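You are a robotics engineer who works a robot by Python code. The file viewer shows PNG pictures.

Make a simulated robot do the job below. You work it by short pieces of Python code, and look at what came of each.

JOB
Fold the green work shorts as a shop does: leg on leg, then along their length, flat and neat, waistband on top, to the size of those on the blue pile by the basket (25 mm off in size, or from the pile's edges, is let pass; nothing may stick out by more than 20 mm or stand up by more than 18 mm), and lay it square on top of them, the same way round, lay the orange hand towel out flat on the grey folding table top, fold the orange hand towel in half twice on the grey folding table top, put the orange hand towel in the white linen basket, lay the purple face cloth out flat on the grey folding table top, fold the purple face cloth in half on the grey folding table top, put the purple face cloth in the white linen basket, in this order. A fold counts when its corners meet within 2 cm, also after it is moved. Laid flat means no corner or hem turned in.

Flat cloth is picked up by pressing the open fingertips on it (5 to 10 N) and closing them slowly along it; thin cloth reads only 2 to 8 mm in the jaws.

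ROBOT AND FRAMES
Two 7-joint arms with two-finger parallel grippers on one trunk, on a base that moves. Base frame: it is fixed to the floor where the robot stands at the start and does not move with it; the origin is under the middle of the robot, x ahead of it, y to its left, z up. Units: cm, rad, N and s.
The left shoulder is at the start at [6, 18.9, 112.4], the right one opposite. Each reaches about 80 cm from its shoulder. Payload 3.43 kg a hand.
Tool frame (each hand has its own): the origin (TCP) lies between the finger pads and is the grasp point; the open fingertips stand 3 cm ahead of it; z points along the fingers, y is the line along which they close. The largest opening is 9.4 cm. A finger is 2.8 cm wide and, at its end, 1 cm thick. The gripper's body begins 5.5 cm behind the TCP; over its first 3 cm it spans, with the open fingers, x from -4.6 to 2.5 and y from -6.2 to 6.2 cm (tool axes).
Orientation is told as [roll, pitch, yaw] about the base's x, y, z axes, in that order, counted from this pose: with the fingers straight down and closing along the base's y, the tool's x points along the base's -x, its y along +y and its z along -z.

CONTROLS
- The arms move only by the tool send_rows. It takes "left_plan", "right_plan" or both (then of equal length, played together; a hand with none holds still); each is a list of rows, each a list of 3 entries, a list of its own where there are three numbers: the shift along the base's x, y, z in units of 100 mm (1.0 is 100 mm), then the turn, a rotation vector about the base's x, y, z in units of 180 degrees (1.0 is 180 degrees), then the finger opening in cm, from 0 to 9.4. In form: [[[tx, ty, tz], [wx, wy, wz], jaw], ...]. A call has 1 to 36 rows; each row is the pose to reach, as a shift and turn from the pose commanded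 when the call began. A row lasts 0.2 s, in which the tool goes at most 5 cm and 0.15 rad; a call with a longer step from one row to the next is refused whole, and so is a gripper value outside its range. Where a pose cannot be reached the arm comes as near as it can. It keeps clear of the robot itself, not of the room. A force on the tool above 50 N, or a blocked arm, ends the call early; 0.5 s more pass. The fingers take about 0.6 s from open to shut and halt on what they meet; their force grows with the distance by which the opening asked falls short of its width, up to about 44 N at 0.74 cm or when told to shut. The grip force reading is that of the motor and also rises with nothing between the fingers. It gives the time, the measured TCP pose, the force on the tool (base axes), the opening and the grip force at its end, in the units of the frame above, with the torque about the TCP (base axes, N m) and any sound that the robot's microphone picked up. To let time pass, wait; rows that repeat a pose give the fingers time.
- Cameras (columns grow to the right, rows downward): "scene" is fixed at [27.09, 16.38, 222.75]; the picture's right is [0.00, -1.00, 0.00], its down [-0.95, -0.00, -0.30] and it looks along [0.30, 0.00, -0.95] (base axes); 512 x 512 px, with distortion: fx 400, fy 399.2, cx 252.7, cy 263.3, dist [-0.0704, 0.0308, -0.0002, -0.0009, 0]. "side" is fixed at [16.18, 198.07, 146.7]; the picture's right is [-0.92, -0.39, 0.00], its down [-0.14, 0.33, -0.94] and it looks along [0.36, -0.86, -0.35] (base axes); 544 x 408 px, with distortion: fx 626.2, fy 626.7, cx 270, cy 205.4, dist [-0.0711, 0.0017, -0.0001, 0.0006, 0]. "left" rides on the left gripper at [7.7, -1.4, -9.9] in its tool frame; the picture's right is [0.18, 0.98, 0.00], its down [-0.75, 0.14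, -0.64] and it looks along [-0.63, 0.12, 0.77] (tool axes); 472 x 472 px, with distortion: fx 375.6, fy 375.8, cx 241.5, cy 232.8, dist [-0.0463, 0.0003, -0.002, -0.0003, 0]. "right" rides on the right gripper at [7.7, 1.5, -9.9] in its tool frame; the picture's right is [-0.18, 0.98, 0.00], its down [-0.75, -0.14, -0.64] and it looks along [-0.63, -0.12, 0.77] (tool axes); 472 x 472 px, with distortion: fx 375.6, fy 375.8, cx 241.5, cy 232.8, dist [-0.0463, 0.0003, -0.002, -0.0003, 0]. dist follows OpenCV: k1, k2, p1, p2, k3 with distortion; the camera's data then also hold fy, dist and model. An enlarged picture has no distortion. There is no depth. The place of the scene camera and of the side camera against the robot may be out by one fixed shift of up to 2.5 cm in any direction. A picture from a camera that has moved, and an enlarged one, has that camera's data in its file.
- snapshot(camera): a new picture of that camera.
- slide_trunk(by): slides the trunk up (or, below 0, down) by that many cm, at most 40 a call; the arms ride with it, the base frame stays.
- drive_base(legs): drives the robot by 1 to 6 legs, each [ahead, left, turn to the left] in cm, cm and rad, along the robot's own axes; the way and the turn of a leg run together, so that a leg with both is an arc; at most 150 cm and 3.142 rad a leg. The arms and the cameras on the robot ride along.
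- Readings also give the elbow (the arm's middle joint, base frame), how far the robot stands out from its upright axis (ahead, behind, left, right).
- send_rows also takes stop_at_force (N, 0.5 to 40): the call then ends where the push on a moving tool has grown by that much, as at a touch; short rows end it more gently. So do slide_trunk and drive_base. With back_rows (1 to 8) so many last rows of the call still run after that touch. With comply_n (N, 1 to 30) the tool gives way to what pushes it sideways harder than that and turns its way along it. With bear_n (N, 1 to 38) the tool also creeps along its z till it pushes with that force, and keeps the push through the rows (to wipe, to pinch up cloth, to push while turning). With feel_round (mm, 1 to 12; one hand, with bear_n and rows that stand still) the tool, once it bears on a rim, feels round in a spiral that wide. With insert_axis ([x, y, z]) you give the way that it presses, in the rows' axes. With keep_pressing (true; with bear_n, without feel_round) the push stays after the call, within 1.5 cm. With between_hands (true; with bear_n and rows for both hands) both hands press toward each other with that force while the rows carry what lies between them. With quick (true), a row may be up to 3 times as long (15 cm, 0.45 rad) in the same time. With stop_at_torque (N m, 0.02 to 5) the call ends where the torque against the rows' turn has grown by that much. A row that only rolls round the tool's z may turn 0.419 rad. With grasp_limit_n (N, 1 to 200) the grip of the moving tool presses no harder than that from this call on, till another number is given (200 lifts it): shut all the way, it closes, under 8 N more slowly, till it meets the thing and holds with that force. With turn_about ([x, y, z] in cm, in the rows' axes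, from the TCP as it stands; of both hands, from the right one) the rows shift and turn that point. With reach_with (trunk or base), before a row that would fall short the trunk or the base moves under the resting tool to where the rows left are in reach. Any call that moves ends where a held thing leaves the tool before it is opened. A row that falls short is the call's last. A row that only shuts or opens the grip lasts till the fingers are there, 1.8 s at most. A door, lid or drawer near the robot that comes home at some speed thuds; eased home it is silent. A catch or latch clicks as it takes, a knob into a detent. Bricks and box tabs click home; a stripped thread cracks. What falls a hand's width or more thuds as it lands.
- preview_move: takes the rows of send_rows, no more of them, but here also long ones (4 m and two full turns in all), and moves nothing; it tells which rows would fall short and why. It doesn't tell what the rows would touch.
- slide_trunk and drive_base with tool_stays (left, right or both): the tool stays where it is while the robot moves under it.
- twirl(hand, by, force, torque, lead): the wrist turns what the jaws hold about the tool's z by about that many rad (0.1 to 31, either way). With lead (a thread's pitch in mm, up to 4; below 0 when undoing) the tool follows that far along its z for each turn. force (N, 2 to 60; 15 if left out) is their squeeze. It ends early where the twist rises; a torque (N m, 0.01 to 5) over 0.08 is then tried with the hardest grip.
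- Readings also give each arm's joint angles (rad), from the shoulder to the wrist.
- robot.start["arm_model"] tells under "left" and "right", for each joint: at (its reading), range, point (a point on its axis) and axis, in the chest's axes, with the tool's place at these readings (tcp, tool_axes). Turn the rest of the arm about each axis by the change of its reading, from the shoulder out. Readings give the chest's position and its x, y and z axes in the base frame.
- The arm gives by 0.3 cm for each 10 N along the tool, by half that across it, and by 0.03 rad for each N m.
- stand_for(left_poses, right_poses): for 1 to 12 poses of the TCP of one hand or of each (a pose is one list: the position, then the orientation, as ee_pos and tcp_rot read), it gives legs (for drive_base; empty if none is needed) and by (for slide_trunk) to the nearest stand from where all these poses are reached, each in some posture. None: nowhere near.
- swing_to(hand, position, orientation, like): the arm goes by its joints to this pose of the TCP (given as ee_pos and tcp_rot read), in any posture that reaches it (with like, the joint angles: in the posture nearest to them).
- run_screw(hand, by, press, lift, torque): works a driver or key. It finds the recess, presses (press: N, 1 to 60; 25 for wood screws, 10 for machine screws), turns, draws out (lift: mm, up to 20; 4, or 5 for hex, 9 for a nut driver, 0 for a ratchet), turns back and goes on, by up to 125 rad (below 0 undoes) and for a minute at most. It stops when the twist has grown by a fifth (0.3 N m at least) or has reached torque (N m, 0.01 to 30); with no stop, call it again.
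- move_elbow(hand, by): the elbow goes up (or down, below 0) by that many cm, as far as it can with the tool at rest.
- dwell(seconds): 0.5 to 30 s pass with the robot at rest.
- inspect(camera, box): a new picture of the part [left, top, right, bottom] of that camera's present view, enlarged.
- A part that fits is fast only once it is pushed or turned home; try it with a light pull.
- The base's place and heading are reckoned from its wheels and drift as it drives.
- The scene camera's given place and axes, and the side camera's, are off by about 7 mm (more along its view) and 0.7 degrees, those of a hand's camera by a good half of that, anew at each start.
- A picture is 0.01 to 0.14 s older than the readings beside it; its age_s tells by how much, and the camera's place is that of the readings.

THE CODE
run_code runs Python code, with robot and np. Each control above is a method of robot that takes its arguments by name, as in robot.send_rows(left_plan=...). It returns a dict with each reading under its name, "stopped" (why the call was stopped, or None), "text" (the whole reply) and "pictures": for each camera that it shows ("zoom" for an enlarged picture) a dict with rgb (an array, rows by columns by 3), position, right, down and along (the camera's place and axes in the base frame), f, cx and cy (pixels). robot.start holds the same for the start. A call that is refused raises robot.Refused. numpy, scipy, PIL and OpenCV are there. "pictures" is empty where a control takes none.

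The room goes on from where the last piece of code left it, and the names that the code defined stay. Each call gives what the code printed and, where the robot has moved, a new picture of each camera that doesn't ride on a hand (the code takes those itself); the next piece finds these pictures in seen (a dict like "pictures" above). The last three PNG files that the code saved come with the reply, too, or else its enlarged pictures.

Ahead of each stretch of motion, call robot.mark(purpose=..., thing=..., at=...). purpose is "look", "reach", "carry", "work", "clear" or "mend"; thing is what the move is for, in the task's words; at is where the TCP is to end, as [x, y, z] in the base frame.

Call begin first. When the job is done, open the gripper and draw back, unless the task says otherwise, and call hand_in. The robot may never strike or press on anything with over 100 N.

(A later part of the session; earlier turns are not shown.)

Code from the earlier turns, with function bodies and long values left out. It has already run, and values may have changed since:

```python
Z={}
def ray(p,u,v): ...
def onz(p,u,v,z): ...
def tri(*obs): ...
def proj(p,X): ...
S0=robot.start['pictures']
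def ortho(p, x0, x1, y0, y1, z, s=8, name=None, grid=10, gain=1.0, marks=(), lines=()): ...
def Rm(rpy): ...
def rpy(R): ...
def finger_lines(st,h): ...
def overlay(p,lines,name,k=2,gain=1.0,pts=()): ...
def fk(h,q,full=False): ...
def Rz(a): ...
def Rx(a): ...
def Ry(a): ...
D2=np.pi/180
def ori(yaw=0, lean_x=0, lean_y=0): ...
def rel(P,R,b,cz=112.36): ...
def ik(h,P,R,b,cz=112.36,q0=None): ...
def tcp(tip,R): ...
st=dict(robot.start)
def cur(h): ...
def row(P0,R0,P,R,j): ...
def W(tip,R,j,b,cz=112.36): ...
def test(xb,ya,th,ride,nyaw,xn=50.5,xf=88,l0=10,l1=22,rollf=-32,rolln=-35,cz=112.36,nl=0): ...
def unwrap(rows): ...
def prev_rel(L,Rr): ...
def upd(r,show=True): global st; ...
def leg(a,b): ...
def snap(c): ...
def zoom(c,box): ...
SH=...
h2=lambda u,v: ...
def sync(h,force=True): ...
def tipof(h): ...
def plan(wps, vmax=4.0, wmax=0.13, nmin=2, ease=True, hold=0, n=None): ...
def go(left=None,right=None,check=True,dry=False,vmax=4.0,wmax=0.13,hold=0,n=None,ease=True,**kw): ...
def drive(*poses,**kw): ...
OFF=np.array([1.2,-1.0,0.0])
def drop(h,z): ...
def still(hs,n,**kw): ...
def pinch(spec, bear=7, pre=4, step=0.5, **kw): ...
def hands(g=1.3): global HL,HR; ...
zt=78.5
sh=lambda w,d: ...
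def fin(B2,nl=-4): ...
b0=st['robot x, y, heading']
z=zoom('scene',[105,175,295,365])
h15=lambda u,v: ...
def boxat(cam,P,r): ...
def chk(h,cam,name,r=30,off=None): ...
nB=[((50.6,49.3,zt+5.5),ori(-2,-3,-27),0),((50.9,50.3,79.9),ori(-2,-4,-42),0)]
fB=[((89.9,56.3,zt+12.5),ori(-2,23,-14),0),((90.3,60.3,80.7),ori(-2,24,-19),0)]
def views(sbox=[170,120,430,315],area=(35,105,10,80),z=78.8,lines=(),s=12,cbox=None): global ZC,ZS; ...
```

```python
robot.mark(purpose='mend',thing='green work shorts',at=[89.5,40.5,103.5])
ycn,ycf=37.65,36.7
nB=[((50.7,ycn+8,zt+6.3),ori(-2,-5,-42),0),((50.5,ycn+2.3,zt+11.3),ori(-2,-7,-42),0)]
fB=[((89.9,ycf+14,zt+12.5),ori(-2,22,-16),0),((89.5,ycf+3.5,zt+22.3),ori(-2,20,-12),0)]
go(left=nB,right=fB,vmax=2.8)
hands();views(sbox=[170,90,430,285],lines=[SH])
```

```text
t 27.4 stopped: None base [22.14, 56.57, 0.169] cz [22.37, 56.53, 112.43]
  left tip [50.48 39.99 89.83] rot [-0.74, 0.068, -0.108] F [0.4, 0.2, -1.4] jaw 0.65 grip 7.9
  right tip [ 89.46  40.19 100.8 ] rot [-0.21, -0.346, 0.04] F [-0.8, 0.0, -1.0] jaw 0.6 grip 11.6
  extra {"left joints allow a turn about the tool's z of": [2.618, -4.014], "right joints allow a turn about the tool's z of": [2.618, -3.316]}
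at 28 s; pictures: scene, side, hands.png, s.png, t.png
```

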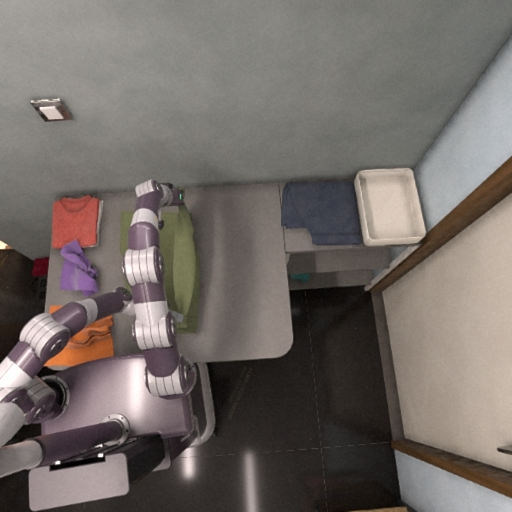

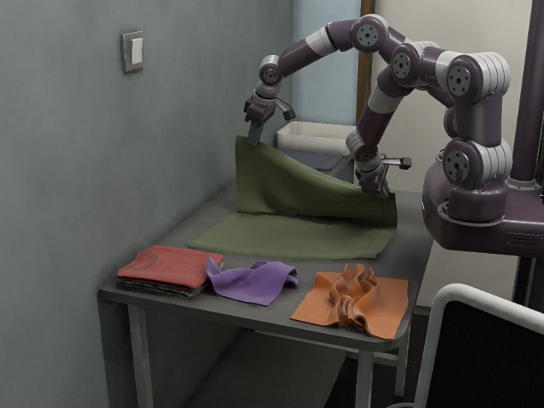

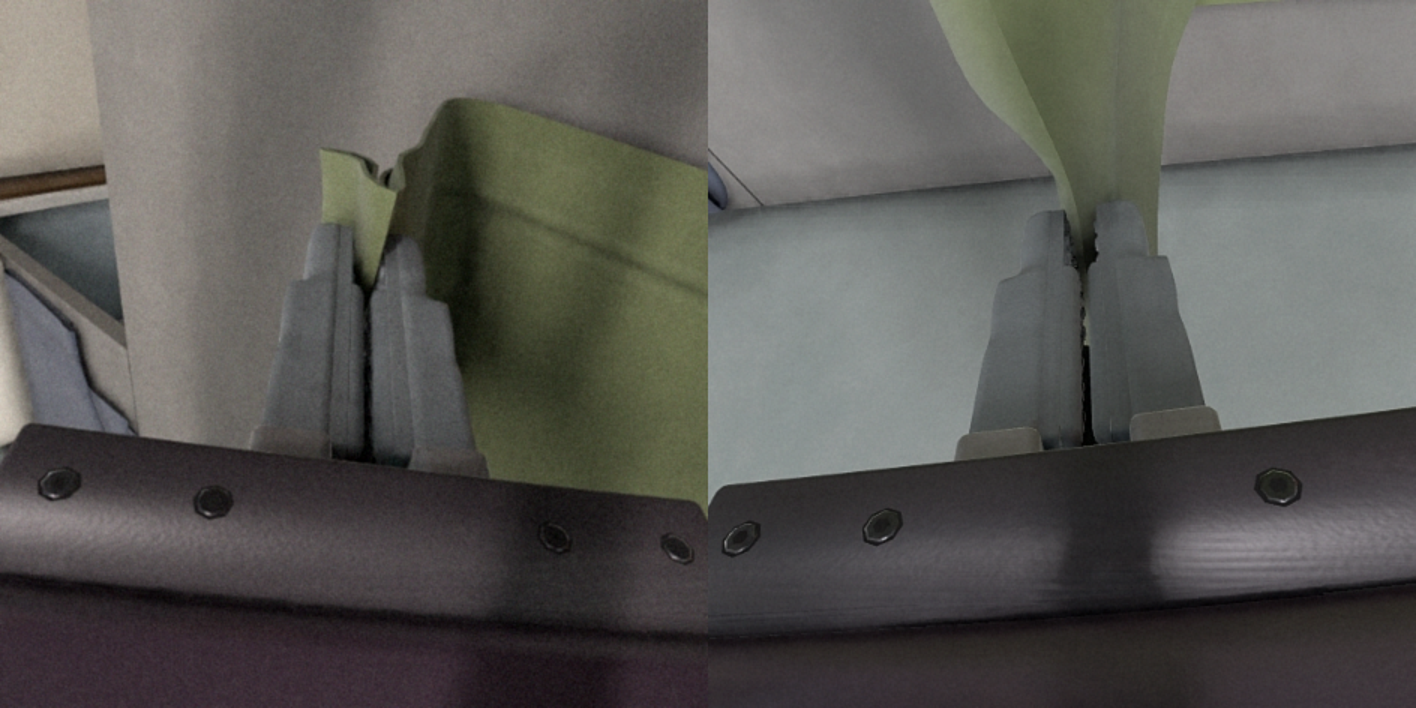

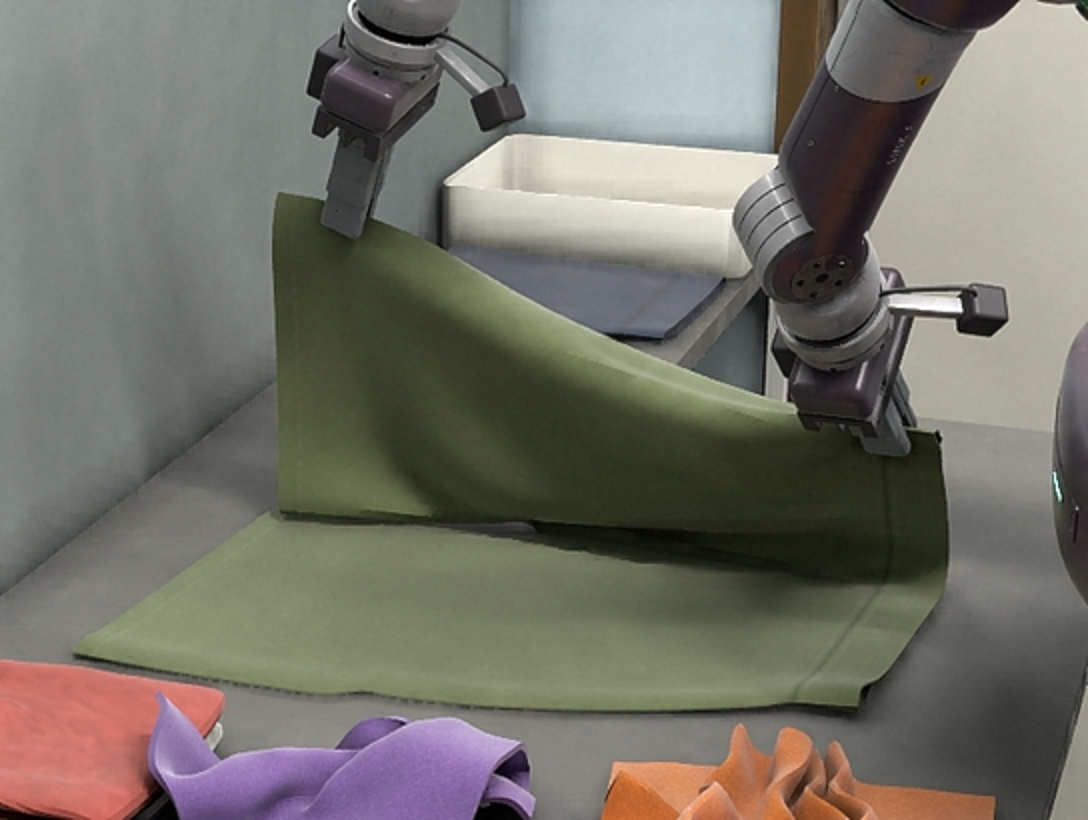

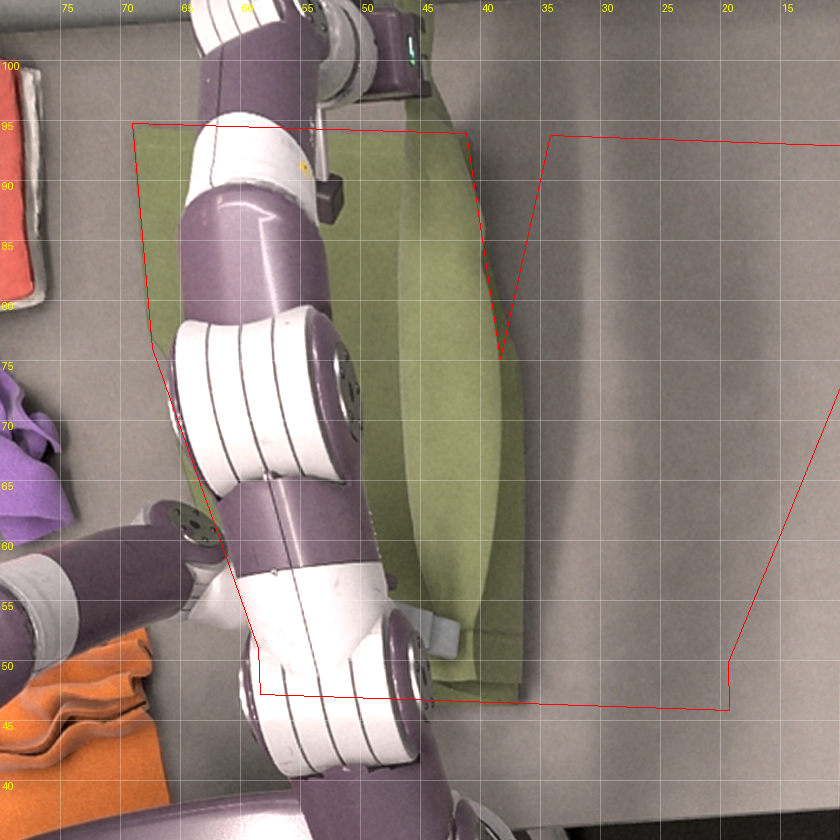

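```python
robot.mark(purpose='work',thing='green work shorts',at=[90,61,83])
nB=[((50.55,ycn+3.6,zt+10.3),ori(-2,-6,-42),0),((50.7,ycn+7.6,zt+6.6),ori(-2,-5,-42),0)]
fB=[((89.55,ycf+5.5,zt+20.6),ori(-2,20,-13),0),((89.9,ycf+13.5,zt+12.6),ori(-2,22,-16),0)]
go(left=nB,right=fB,vmax=2.0)
hands();views(sbox=[170,90,430,285],lines=[SH])
```

```text
t 30.4 stopped: None base [22.14, 56.57, 0.169] cz [22.36, 56.6, 112.44]
  left tip [50.72 45.31 85.14] rot [-0.74, 0.04, -0.087] F [0.4, -0.1, -1.2] jaw 0.65 grip 7.5
  right tip [89.89 50.27 91.11] rot [-0.286, -0.379, 0.075] F [-0.3, -0.6, -1.0] jaw 0.6 grip 11.8
  extra {"left joints allow a turn about the tool's z of": [2.269, -4.363], "right joints allow a turn about the tool's z of": [2.269, -3.665]}
at 31 s; pictures: scene, side, hands.png, s.png, t.png
```

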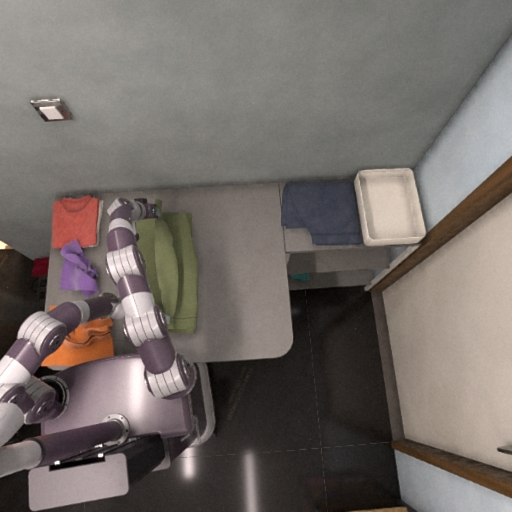

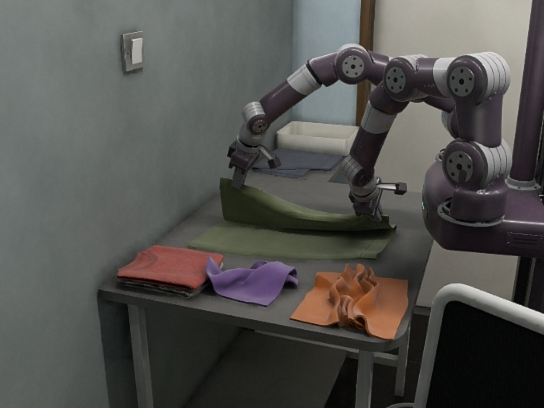

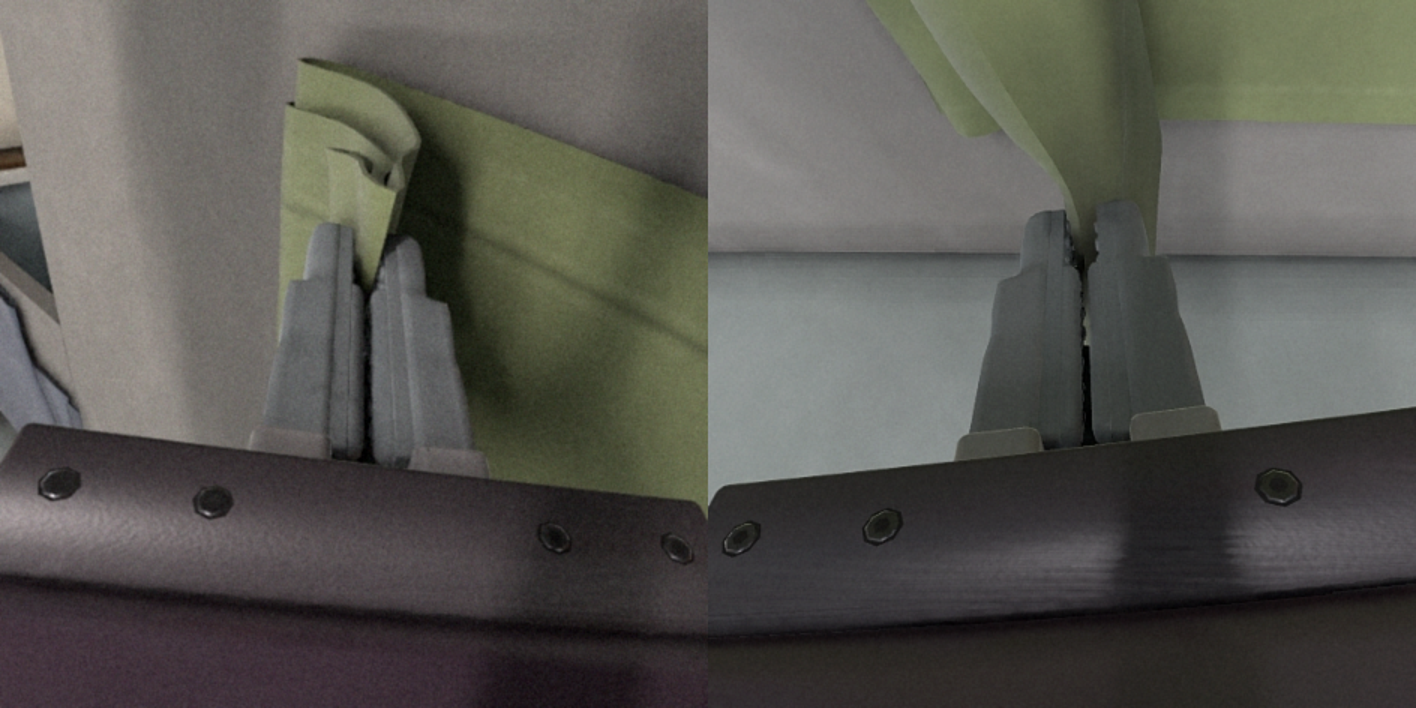

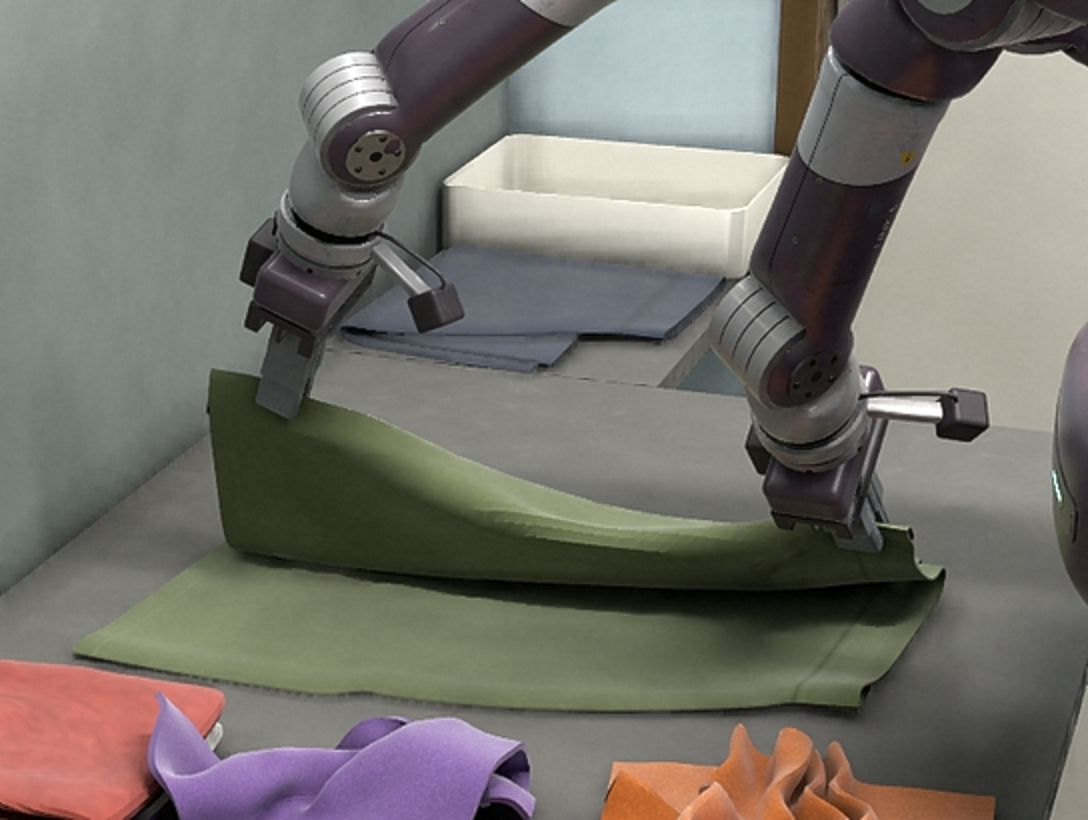

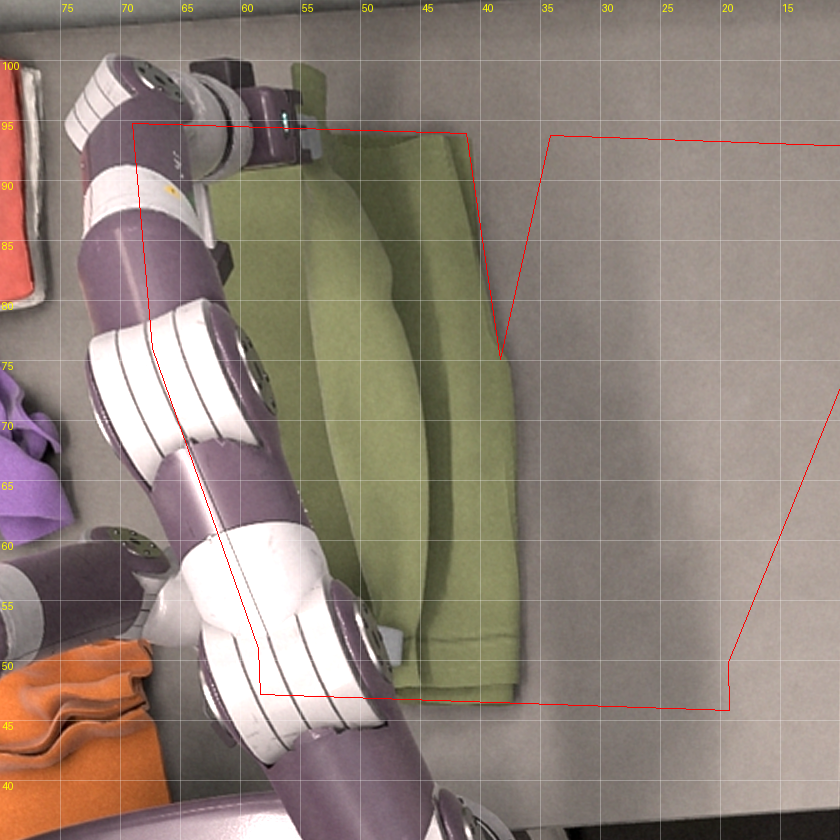

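```python
nB=[((50.8,ycn+10.8,zt+3.9),ori(-2,-4,-42),0),((50.9,50.6,80.0),ori(-2,-4,-42),0)]
fB=[((90.1,ycf+19,zt+7.2),ori(-2,23,-18),0),((90.3,60.3,81.0),ori(-2,24,-19),0)]
go(left=nB,right=fB,vmax=2.0)
hands();views(lines=[SH])
```

```text
t 33.7 stopped: None base [22.14, 56.57, 0.169] cz [22.37, 56.65, 112.44]
  left tip [50.9  50.61 80.08] rot [-0.739, 0.025, -0.068] F [0.8, 0.2, -0.6] jaw 0.65 grip 8.0
  right tip [90.29 60.33 81.04] rot [-0.346, -0.41, 0.11] F [-1.2, -1.0, -0.1] jaw 0.6 grip 11.9
  extra {"left joints allow a turn about the tool's z of": [1.92, -4.538], "right joints allow a turn about the tool's z of": [2.094, -3.84]}
at 34 s; pictures: scene, side, hands.png, s.png, t.png
```

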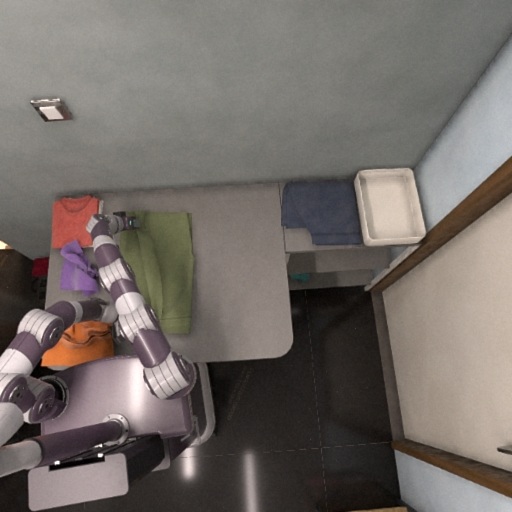

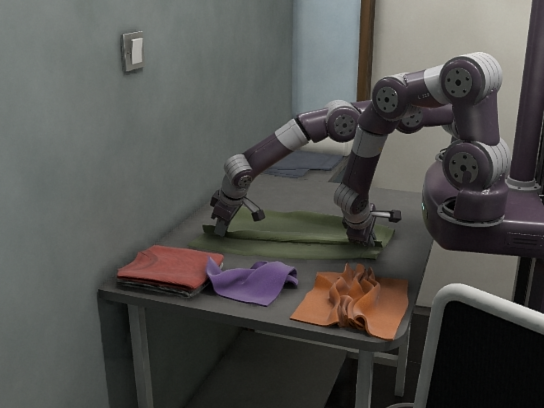

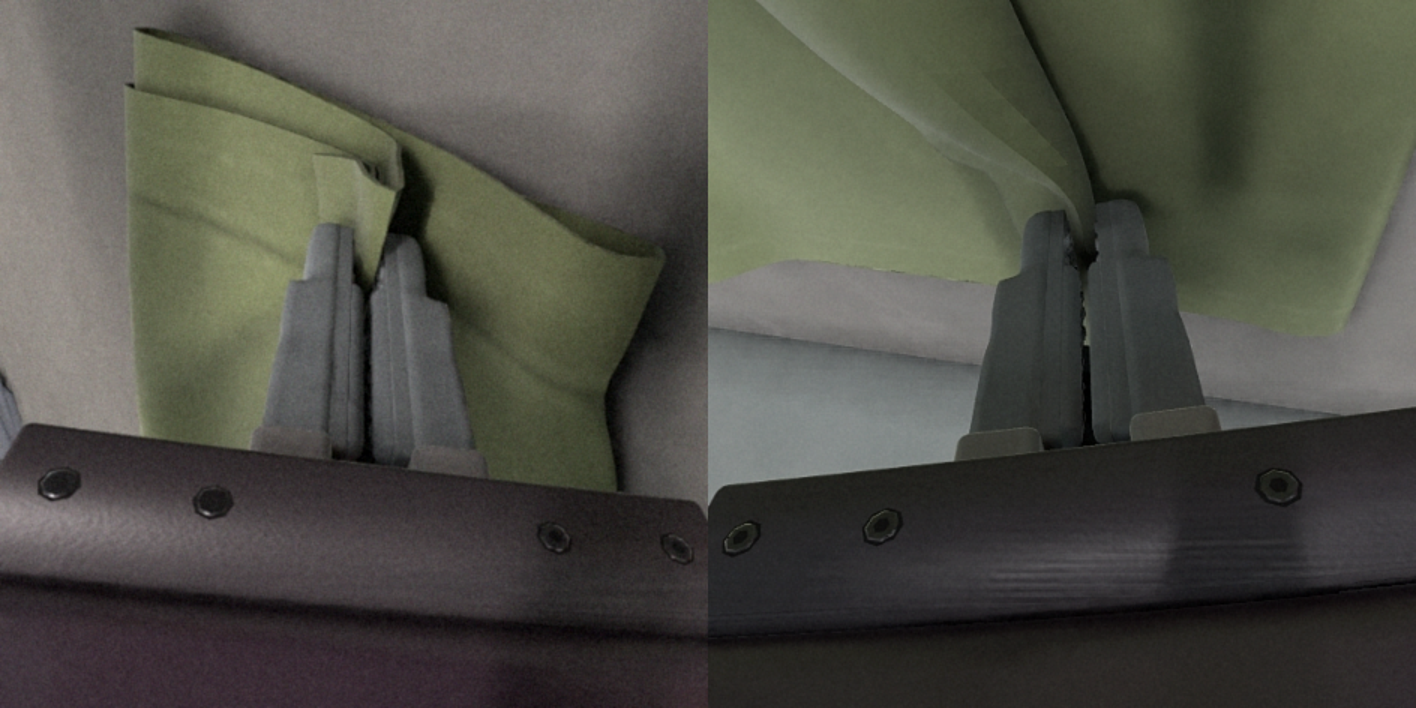

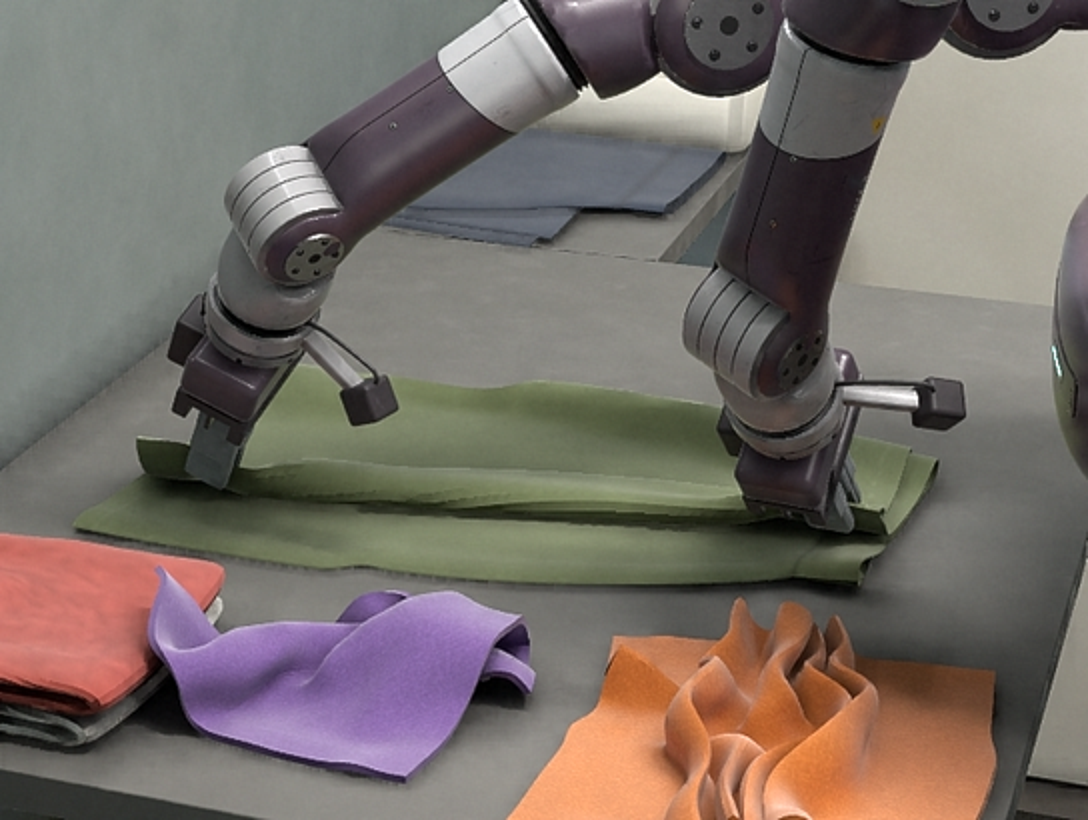

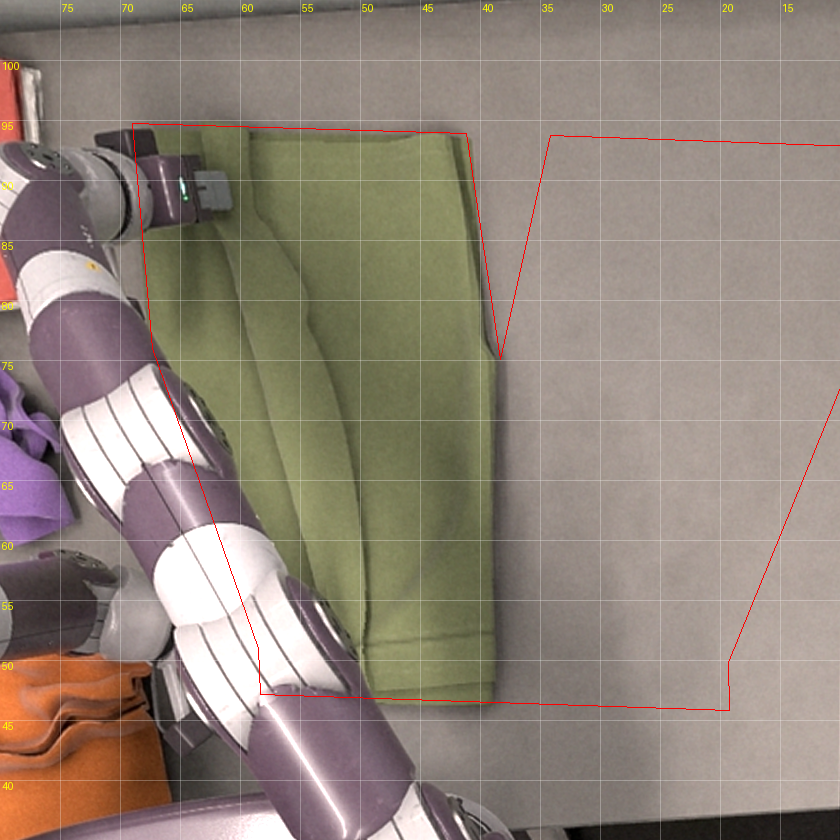

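```python
robot.mark(purpose='clear',thing='green work shorts',at=[90,67,86])
Rn=ori(-2,-4,-42);Rf=ori(-2,24,-19)
nB=[((50.9,50.7,81.3),Rn,4.0),((51.0,57.0,82.3),Rn,4.5)]
fB=[((90.2,61.2,81.6),Rf,4.0),((89.8,67.5,82.6),ori(-2,27,-10),4.5)]
go(left=nB,right=fB,vmax=1.5)
hands();views(lines=[SH])
```

```text
t 35.5 stopped: None base [22.14, 56.57, 0.169] cz [22.36, 56.67, 112.43]
  left tip [50.96 57.06 82.38] rot [-0.74, 0.024, -0.075] F [0.0, -0.4, -0.6] jaw 4.34 grip 0.1
  right tip [89.85 67.58 82.67] rot [-0.181, -0.469, 0.05] F [-0.4, -0.6, -0.4] jaw 4.6 grip 0.1
  extra {"left joints allow a turn about the tool's z of": [1.92, -4.712], "right joints allow a turn about the tool's z of": [2.094, -3.84]}
at 36 s; pictures: scene, side, hands.png, s.png, t.png
```

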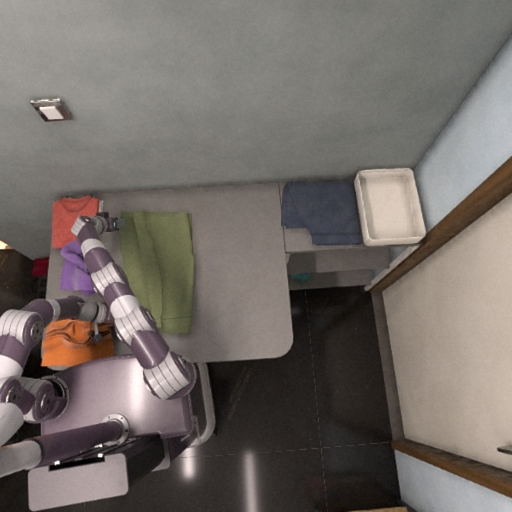

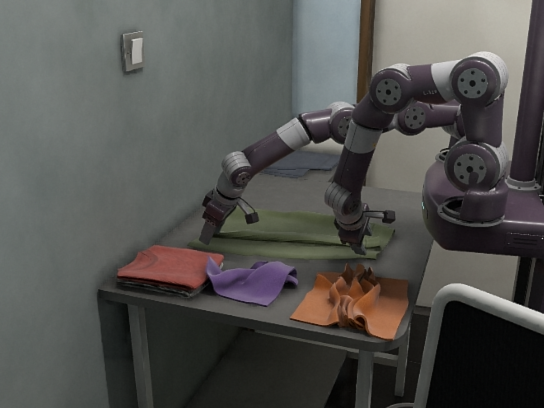

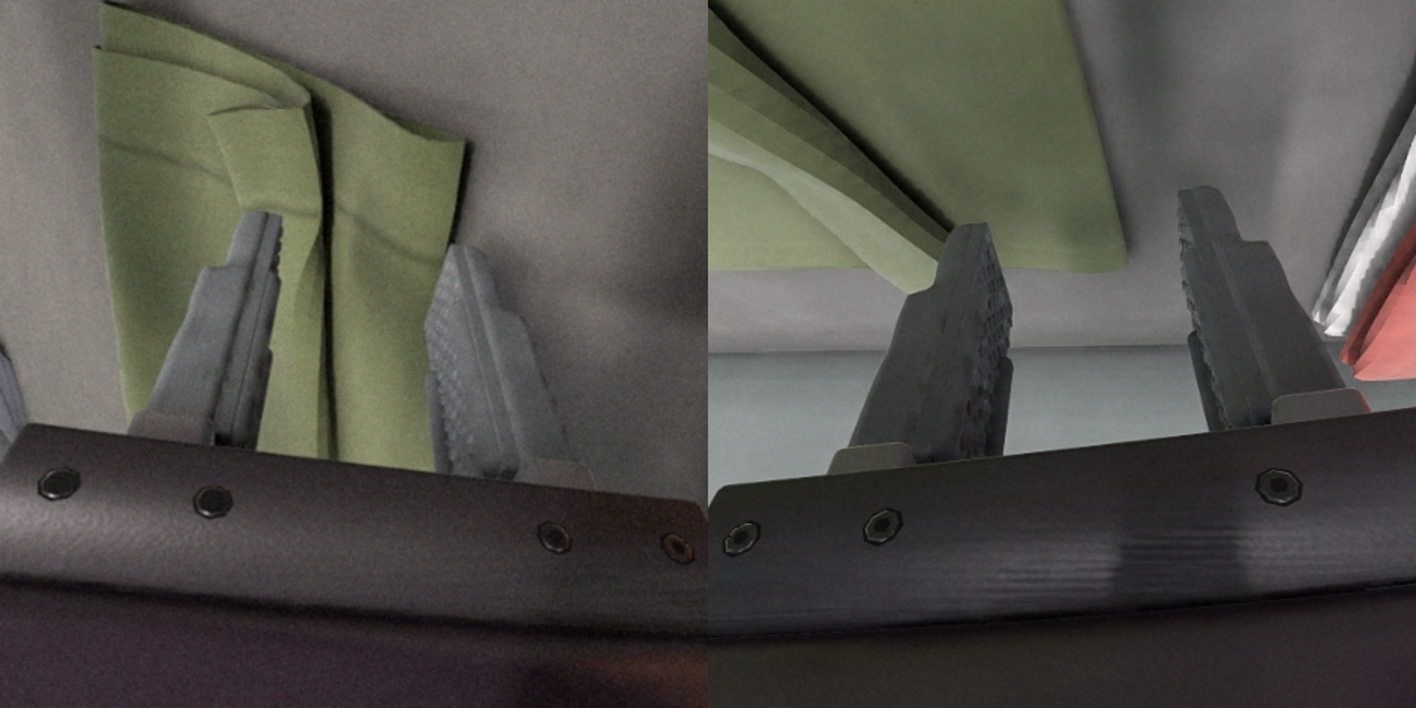

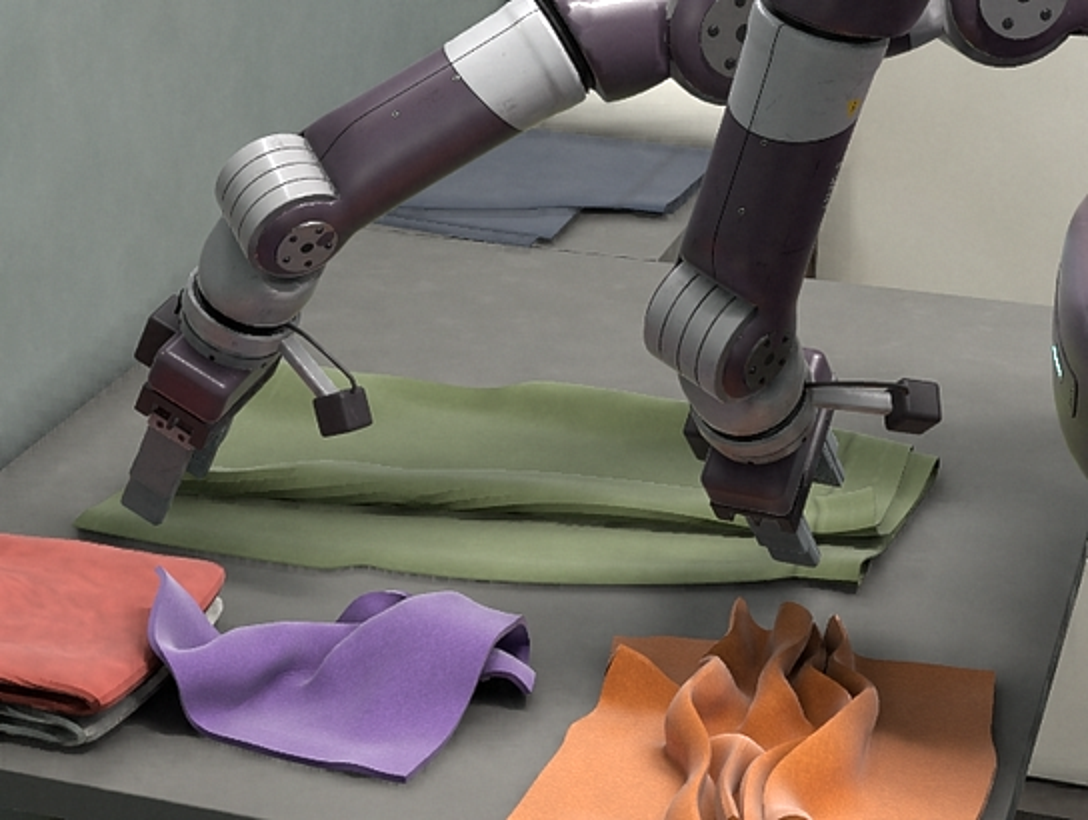

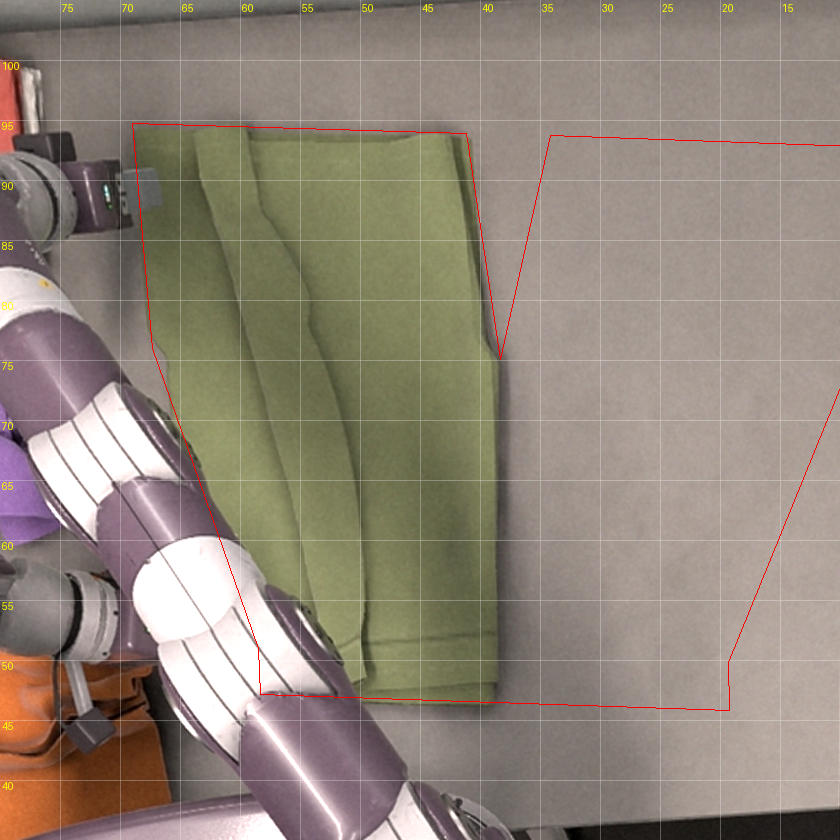

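```python
z1=zoom('side',[195,200,300,270]);overlay(z1,[],'a.png',gain=1.7)
z2=zoom('side',[300,200,405,270]);overlay(z2,[],'b.png',gain=1.7)
z3=zoom('left',[50,0,330,280]);overlay(z3,[],'c.png',gain=1.5)
print('wb strip corner',tri((HL,*h15(208,115)),(ZS,*h2(874,489))))
print('wb strip fold',tri((HL,*h15(311,107)),(ZS,*h2(881,527))))
print('wb fold outer',tri((HL,*h15(94,47)),(ZS,*h2(912,448))),'inner',tri((HL,*h15(103,3)),(ZS,*h2(939,457))))
```

```text
wb strip corner (array([48.78, 49.38, 81.63]), [0.55, 0.55])
wb strip fold (array([47.57, 52.89, 80.65]), [0.66, 0.66])
wb fold outer (array([49.49, 35.01, 78.46]), [0.53, 0.53]) inner (array([47.87, 33.23, 77.12]), [0.52, 0.52])
at 36 s; pictures: a.png, b.png, c.png
```

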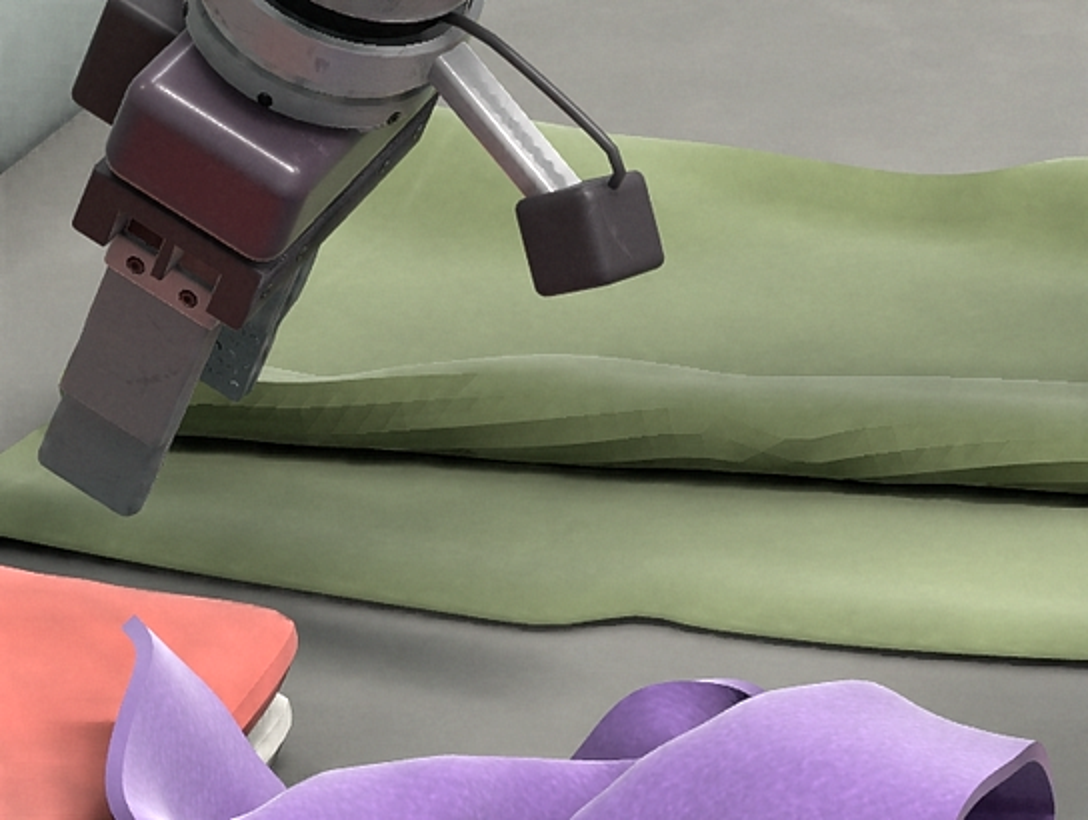

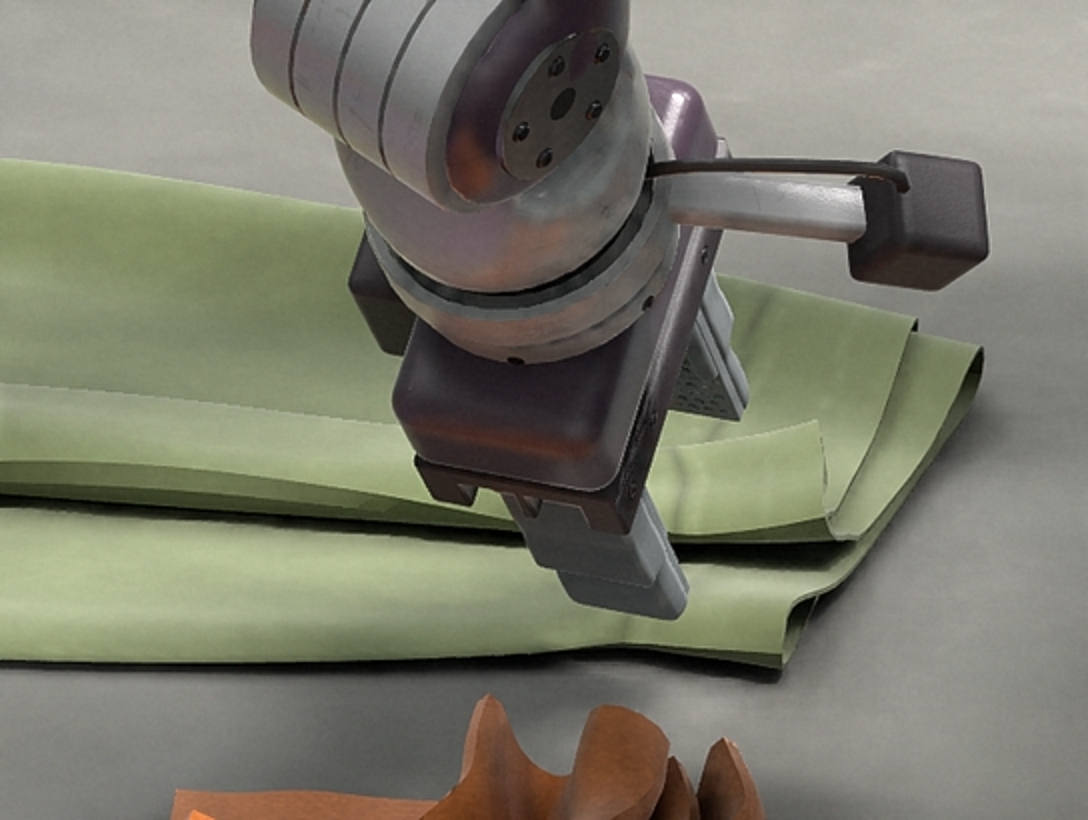

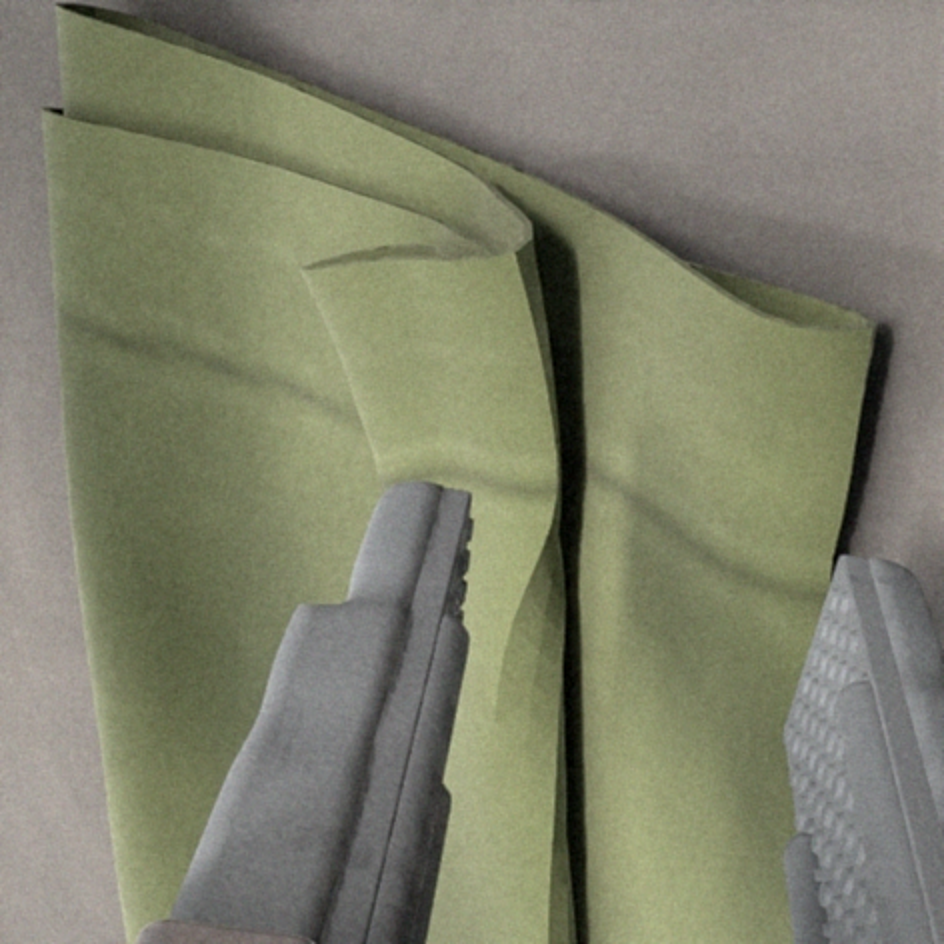

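```python
robot.mark(purpose='mend',thing='green work shorts',at=[84,51.5,83])
Rn=ori(-10,0,0);Rf=ori(-8,16,0)
nB=[((53,53.5,85.5),ori(-5,-2,-26),2),((55.3,46.5,84),ori(-9,0,-8),0),((55.8,45.2,79.05),Rn,0)]
fB=[((87.5,61,85.5),ori(-4,22,-5),2),((84.5,53,84.3),Rf,0),((84,51.5,79.85),Rf,0)]
go(left=nB,right=fB,vmax=3.0)
hands()
```

```text
t 38.9 stopped: None base [22.14, 56.57, 0.169] cz [22.39, 56.54, 112.34]
  left tip [55.81 45.18 79.08] rot [-0.003, 0.003, -0.174] F [0.3, 0.2, 0.4] jaw 0.0 grip 33.7
  right tip [83.94 51.51 79.82] rot [0.04, -0.277, -0.143] F [0.0, -0.1, -0.5] jaw 0.0 grip 34.1
  extra {"left joints allow a turn about the tool's z of": [3.491, -2.269], "right joints allow a turn about the tool's z of": [2.443, -0.349]}
at 39 s; pictures: scene, side, hands.png
```

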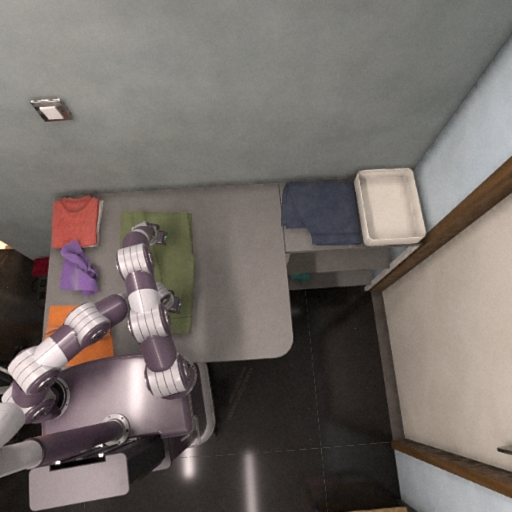

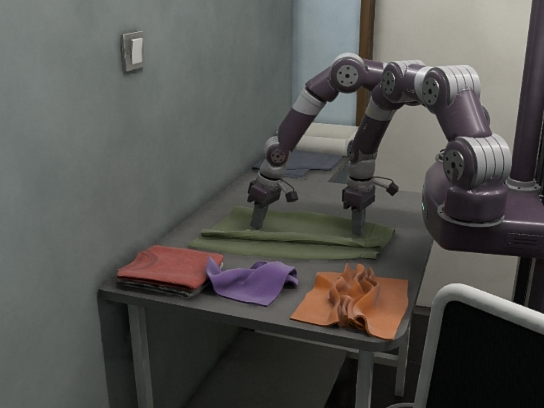

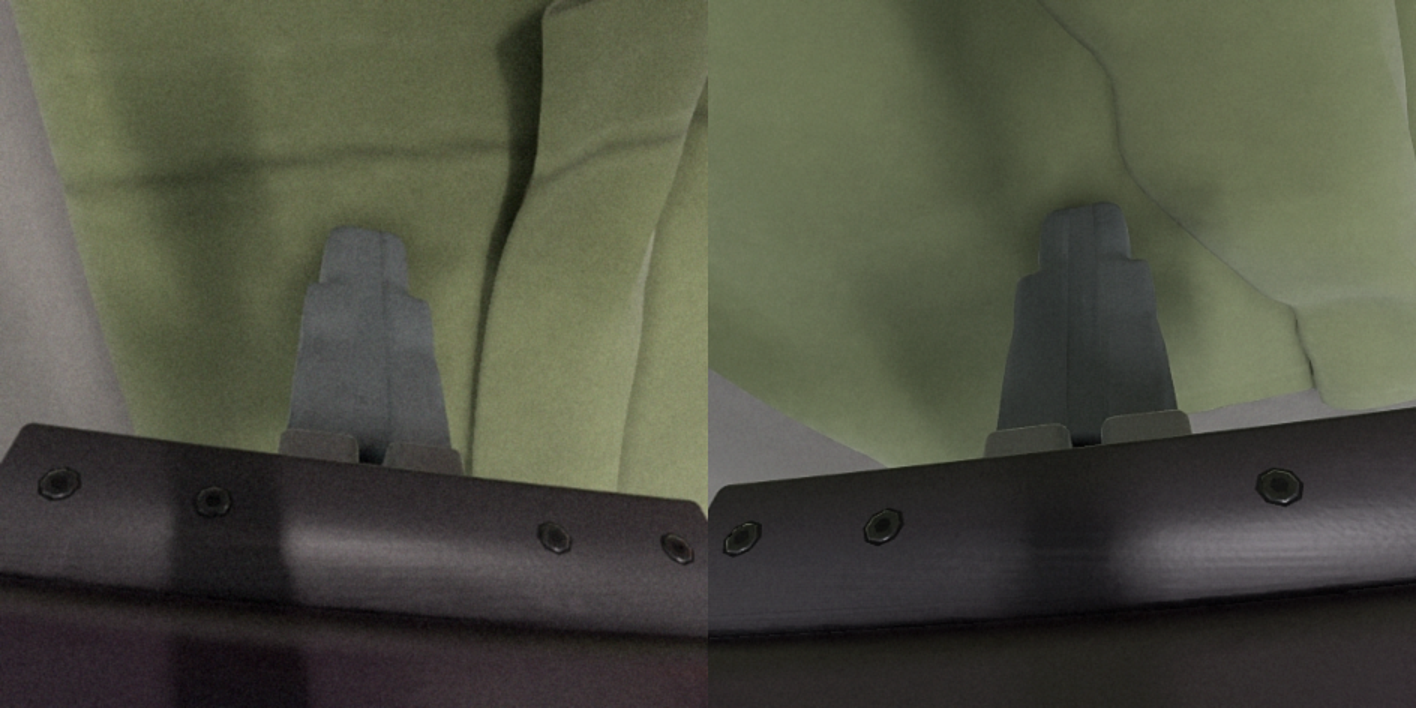

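```python
go(left=[((55.3,54.5,79.1),Rn,0)],right=[((83.6,60.0,79.9),ori(-8,17,2),0)],vmax=1.2)
hands();views(lines=[SH])
```

```text
t 41.1 stopped: None base [22.14, 56.57, 0.169] cz [22.4, 56.6, 112.33]
  left tip [55.35 54.61 79.16] rot [-0.005, 0.003, -0.174] F [0.0, 0.0, 0.4] jaw 0.0 grip 33.8
  right tip [83.54 60.11 79.89] rot [0.077, -0.283, -0.157] F [-0.4, -0.2, 0.0] jaw 0.0 grip 33.9
  extra {"left joints allow a turn about the tool's z of": [3.316, -2.443], "right joints allow a turn about the tool's z of": [2.269, -3.665]}
at 41 s; pictures: scene, side, hands.png, s.png, t.png
```

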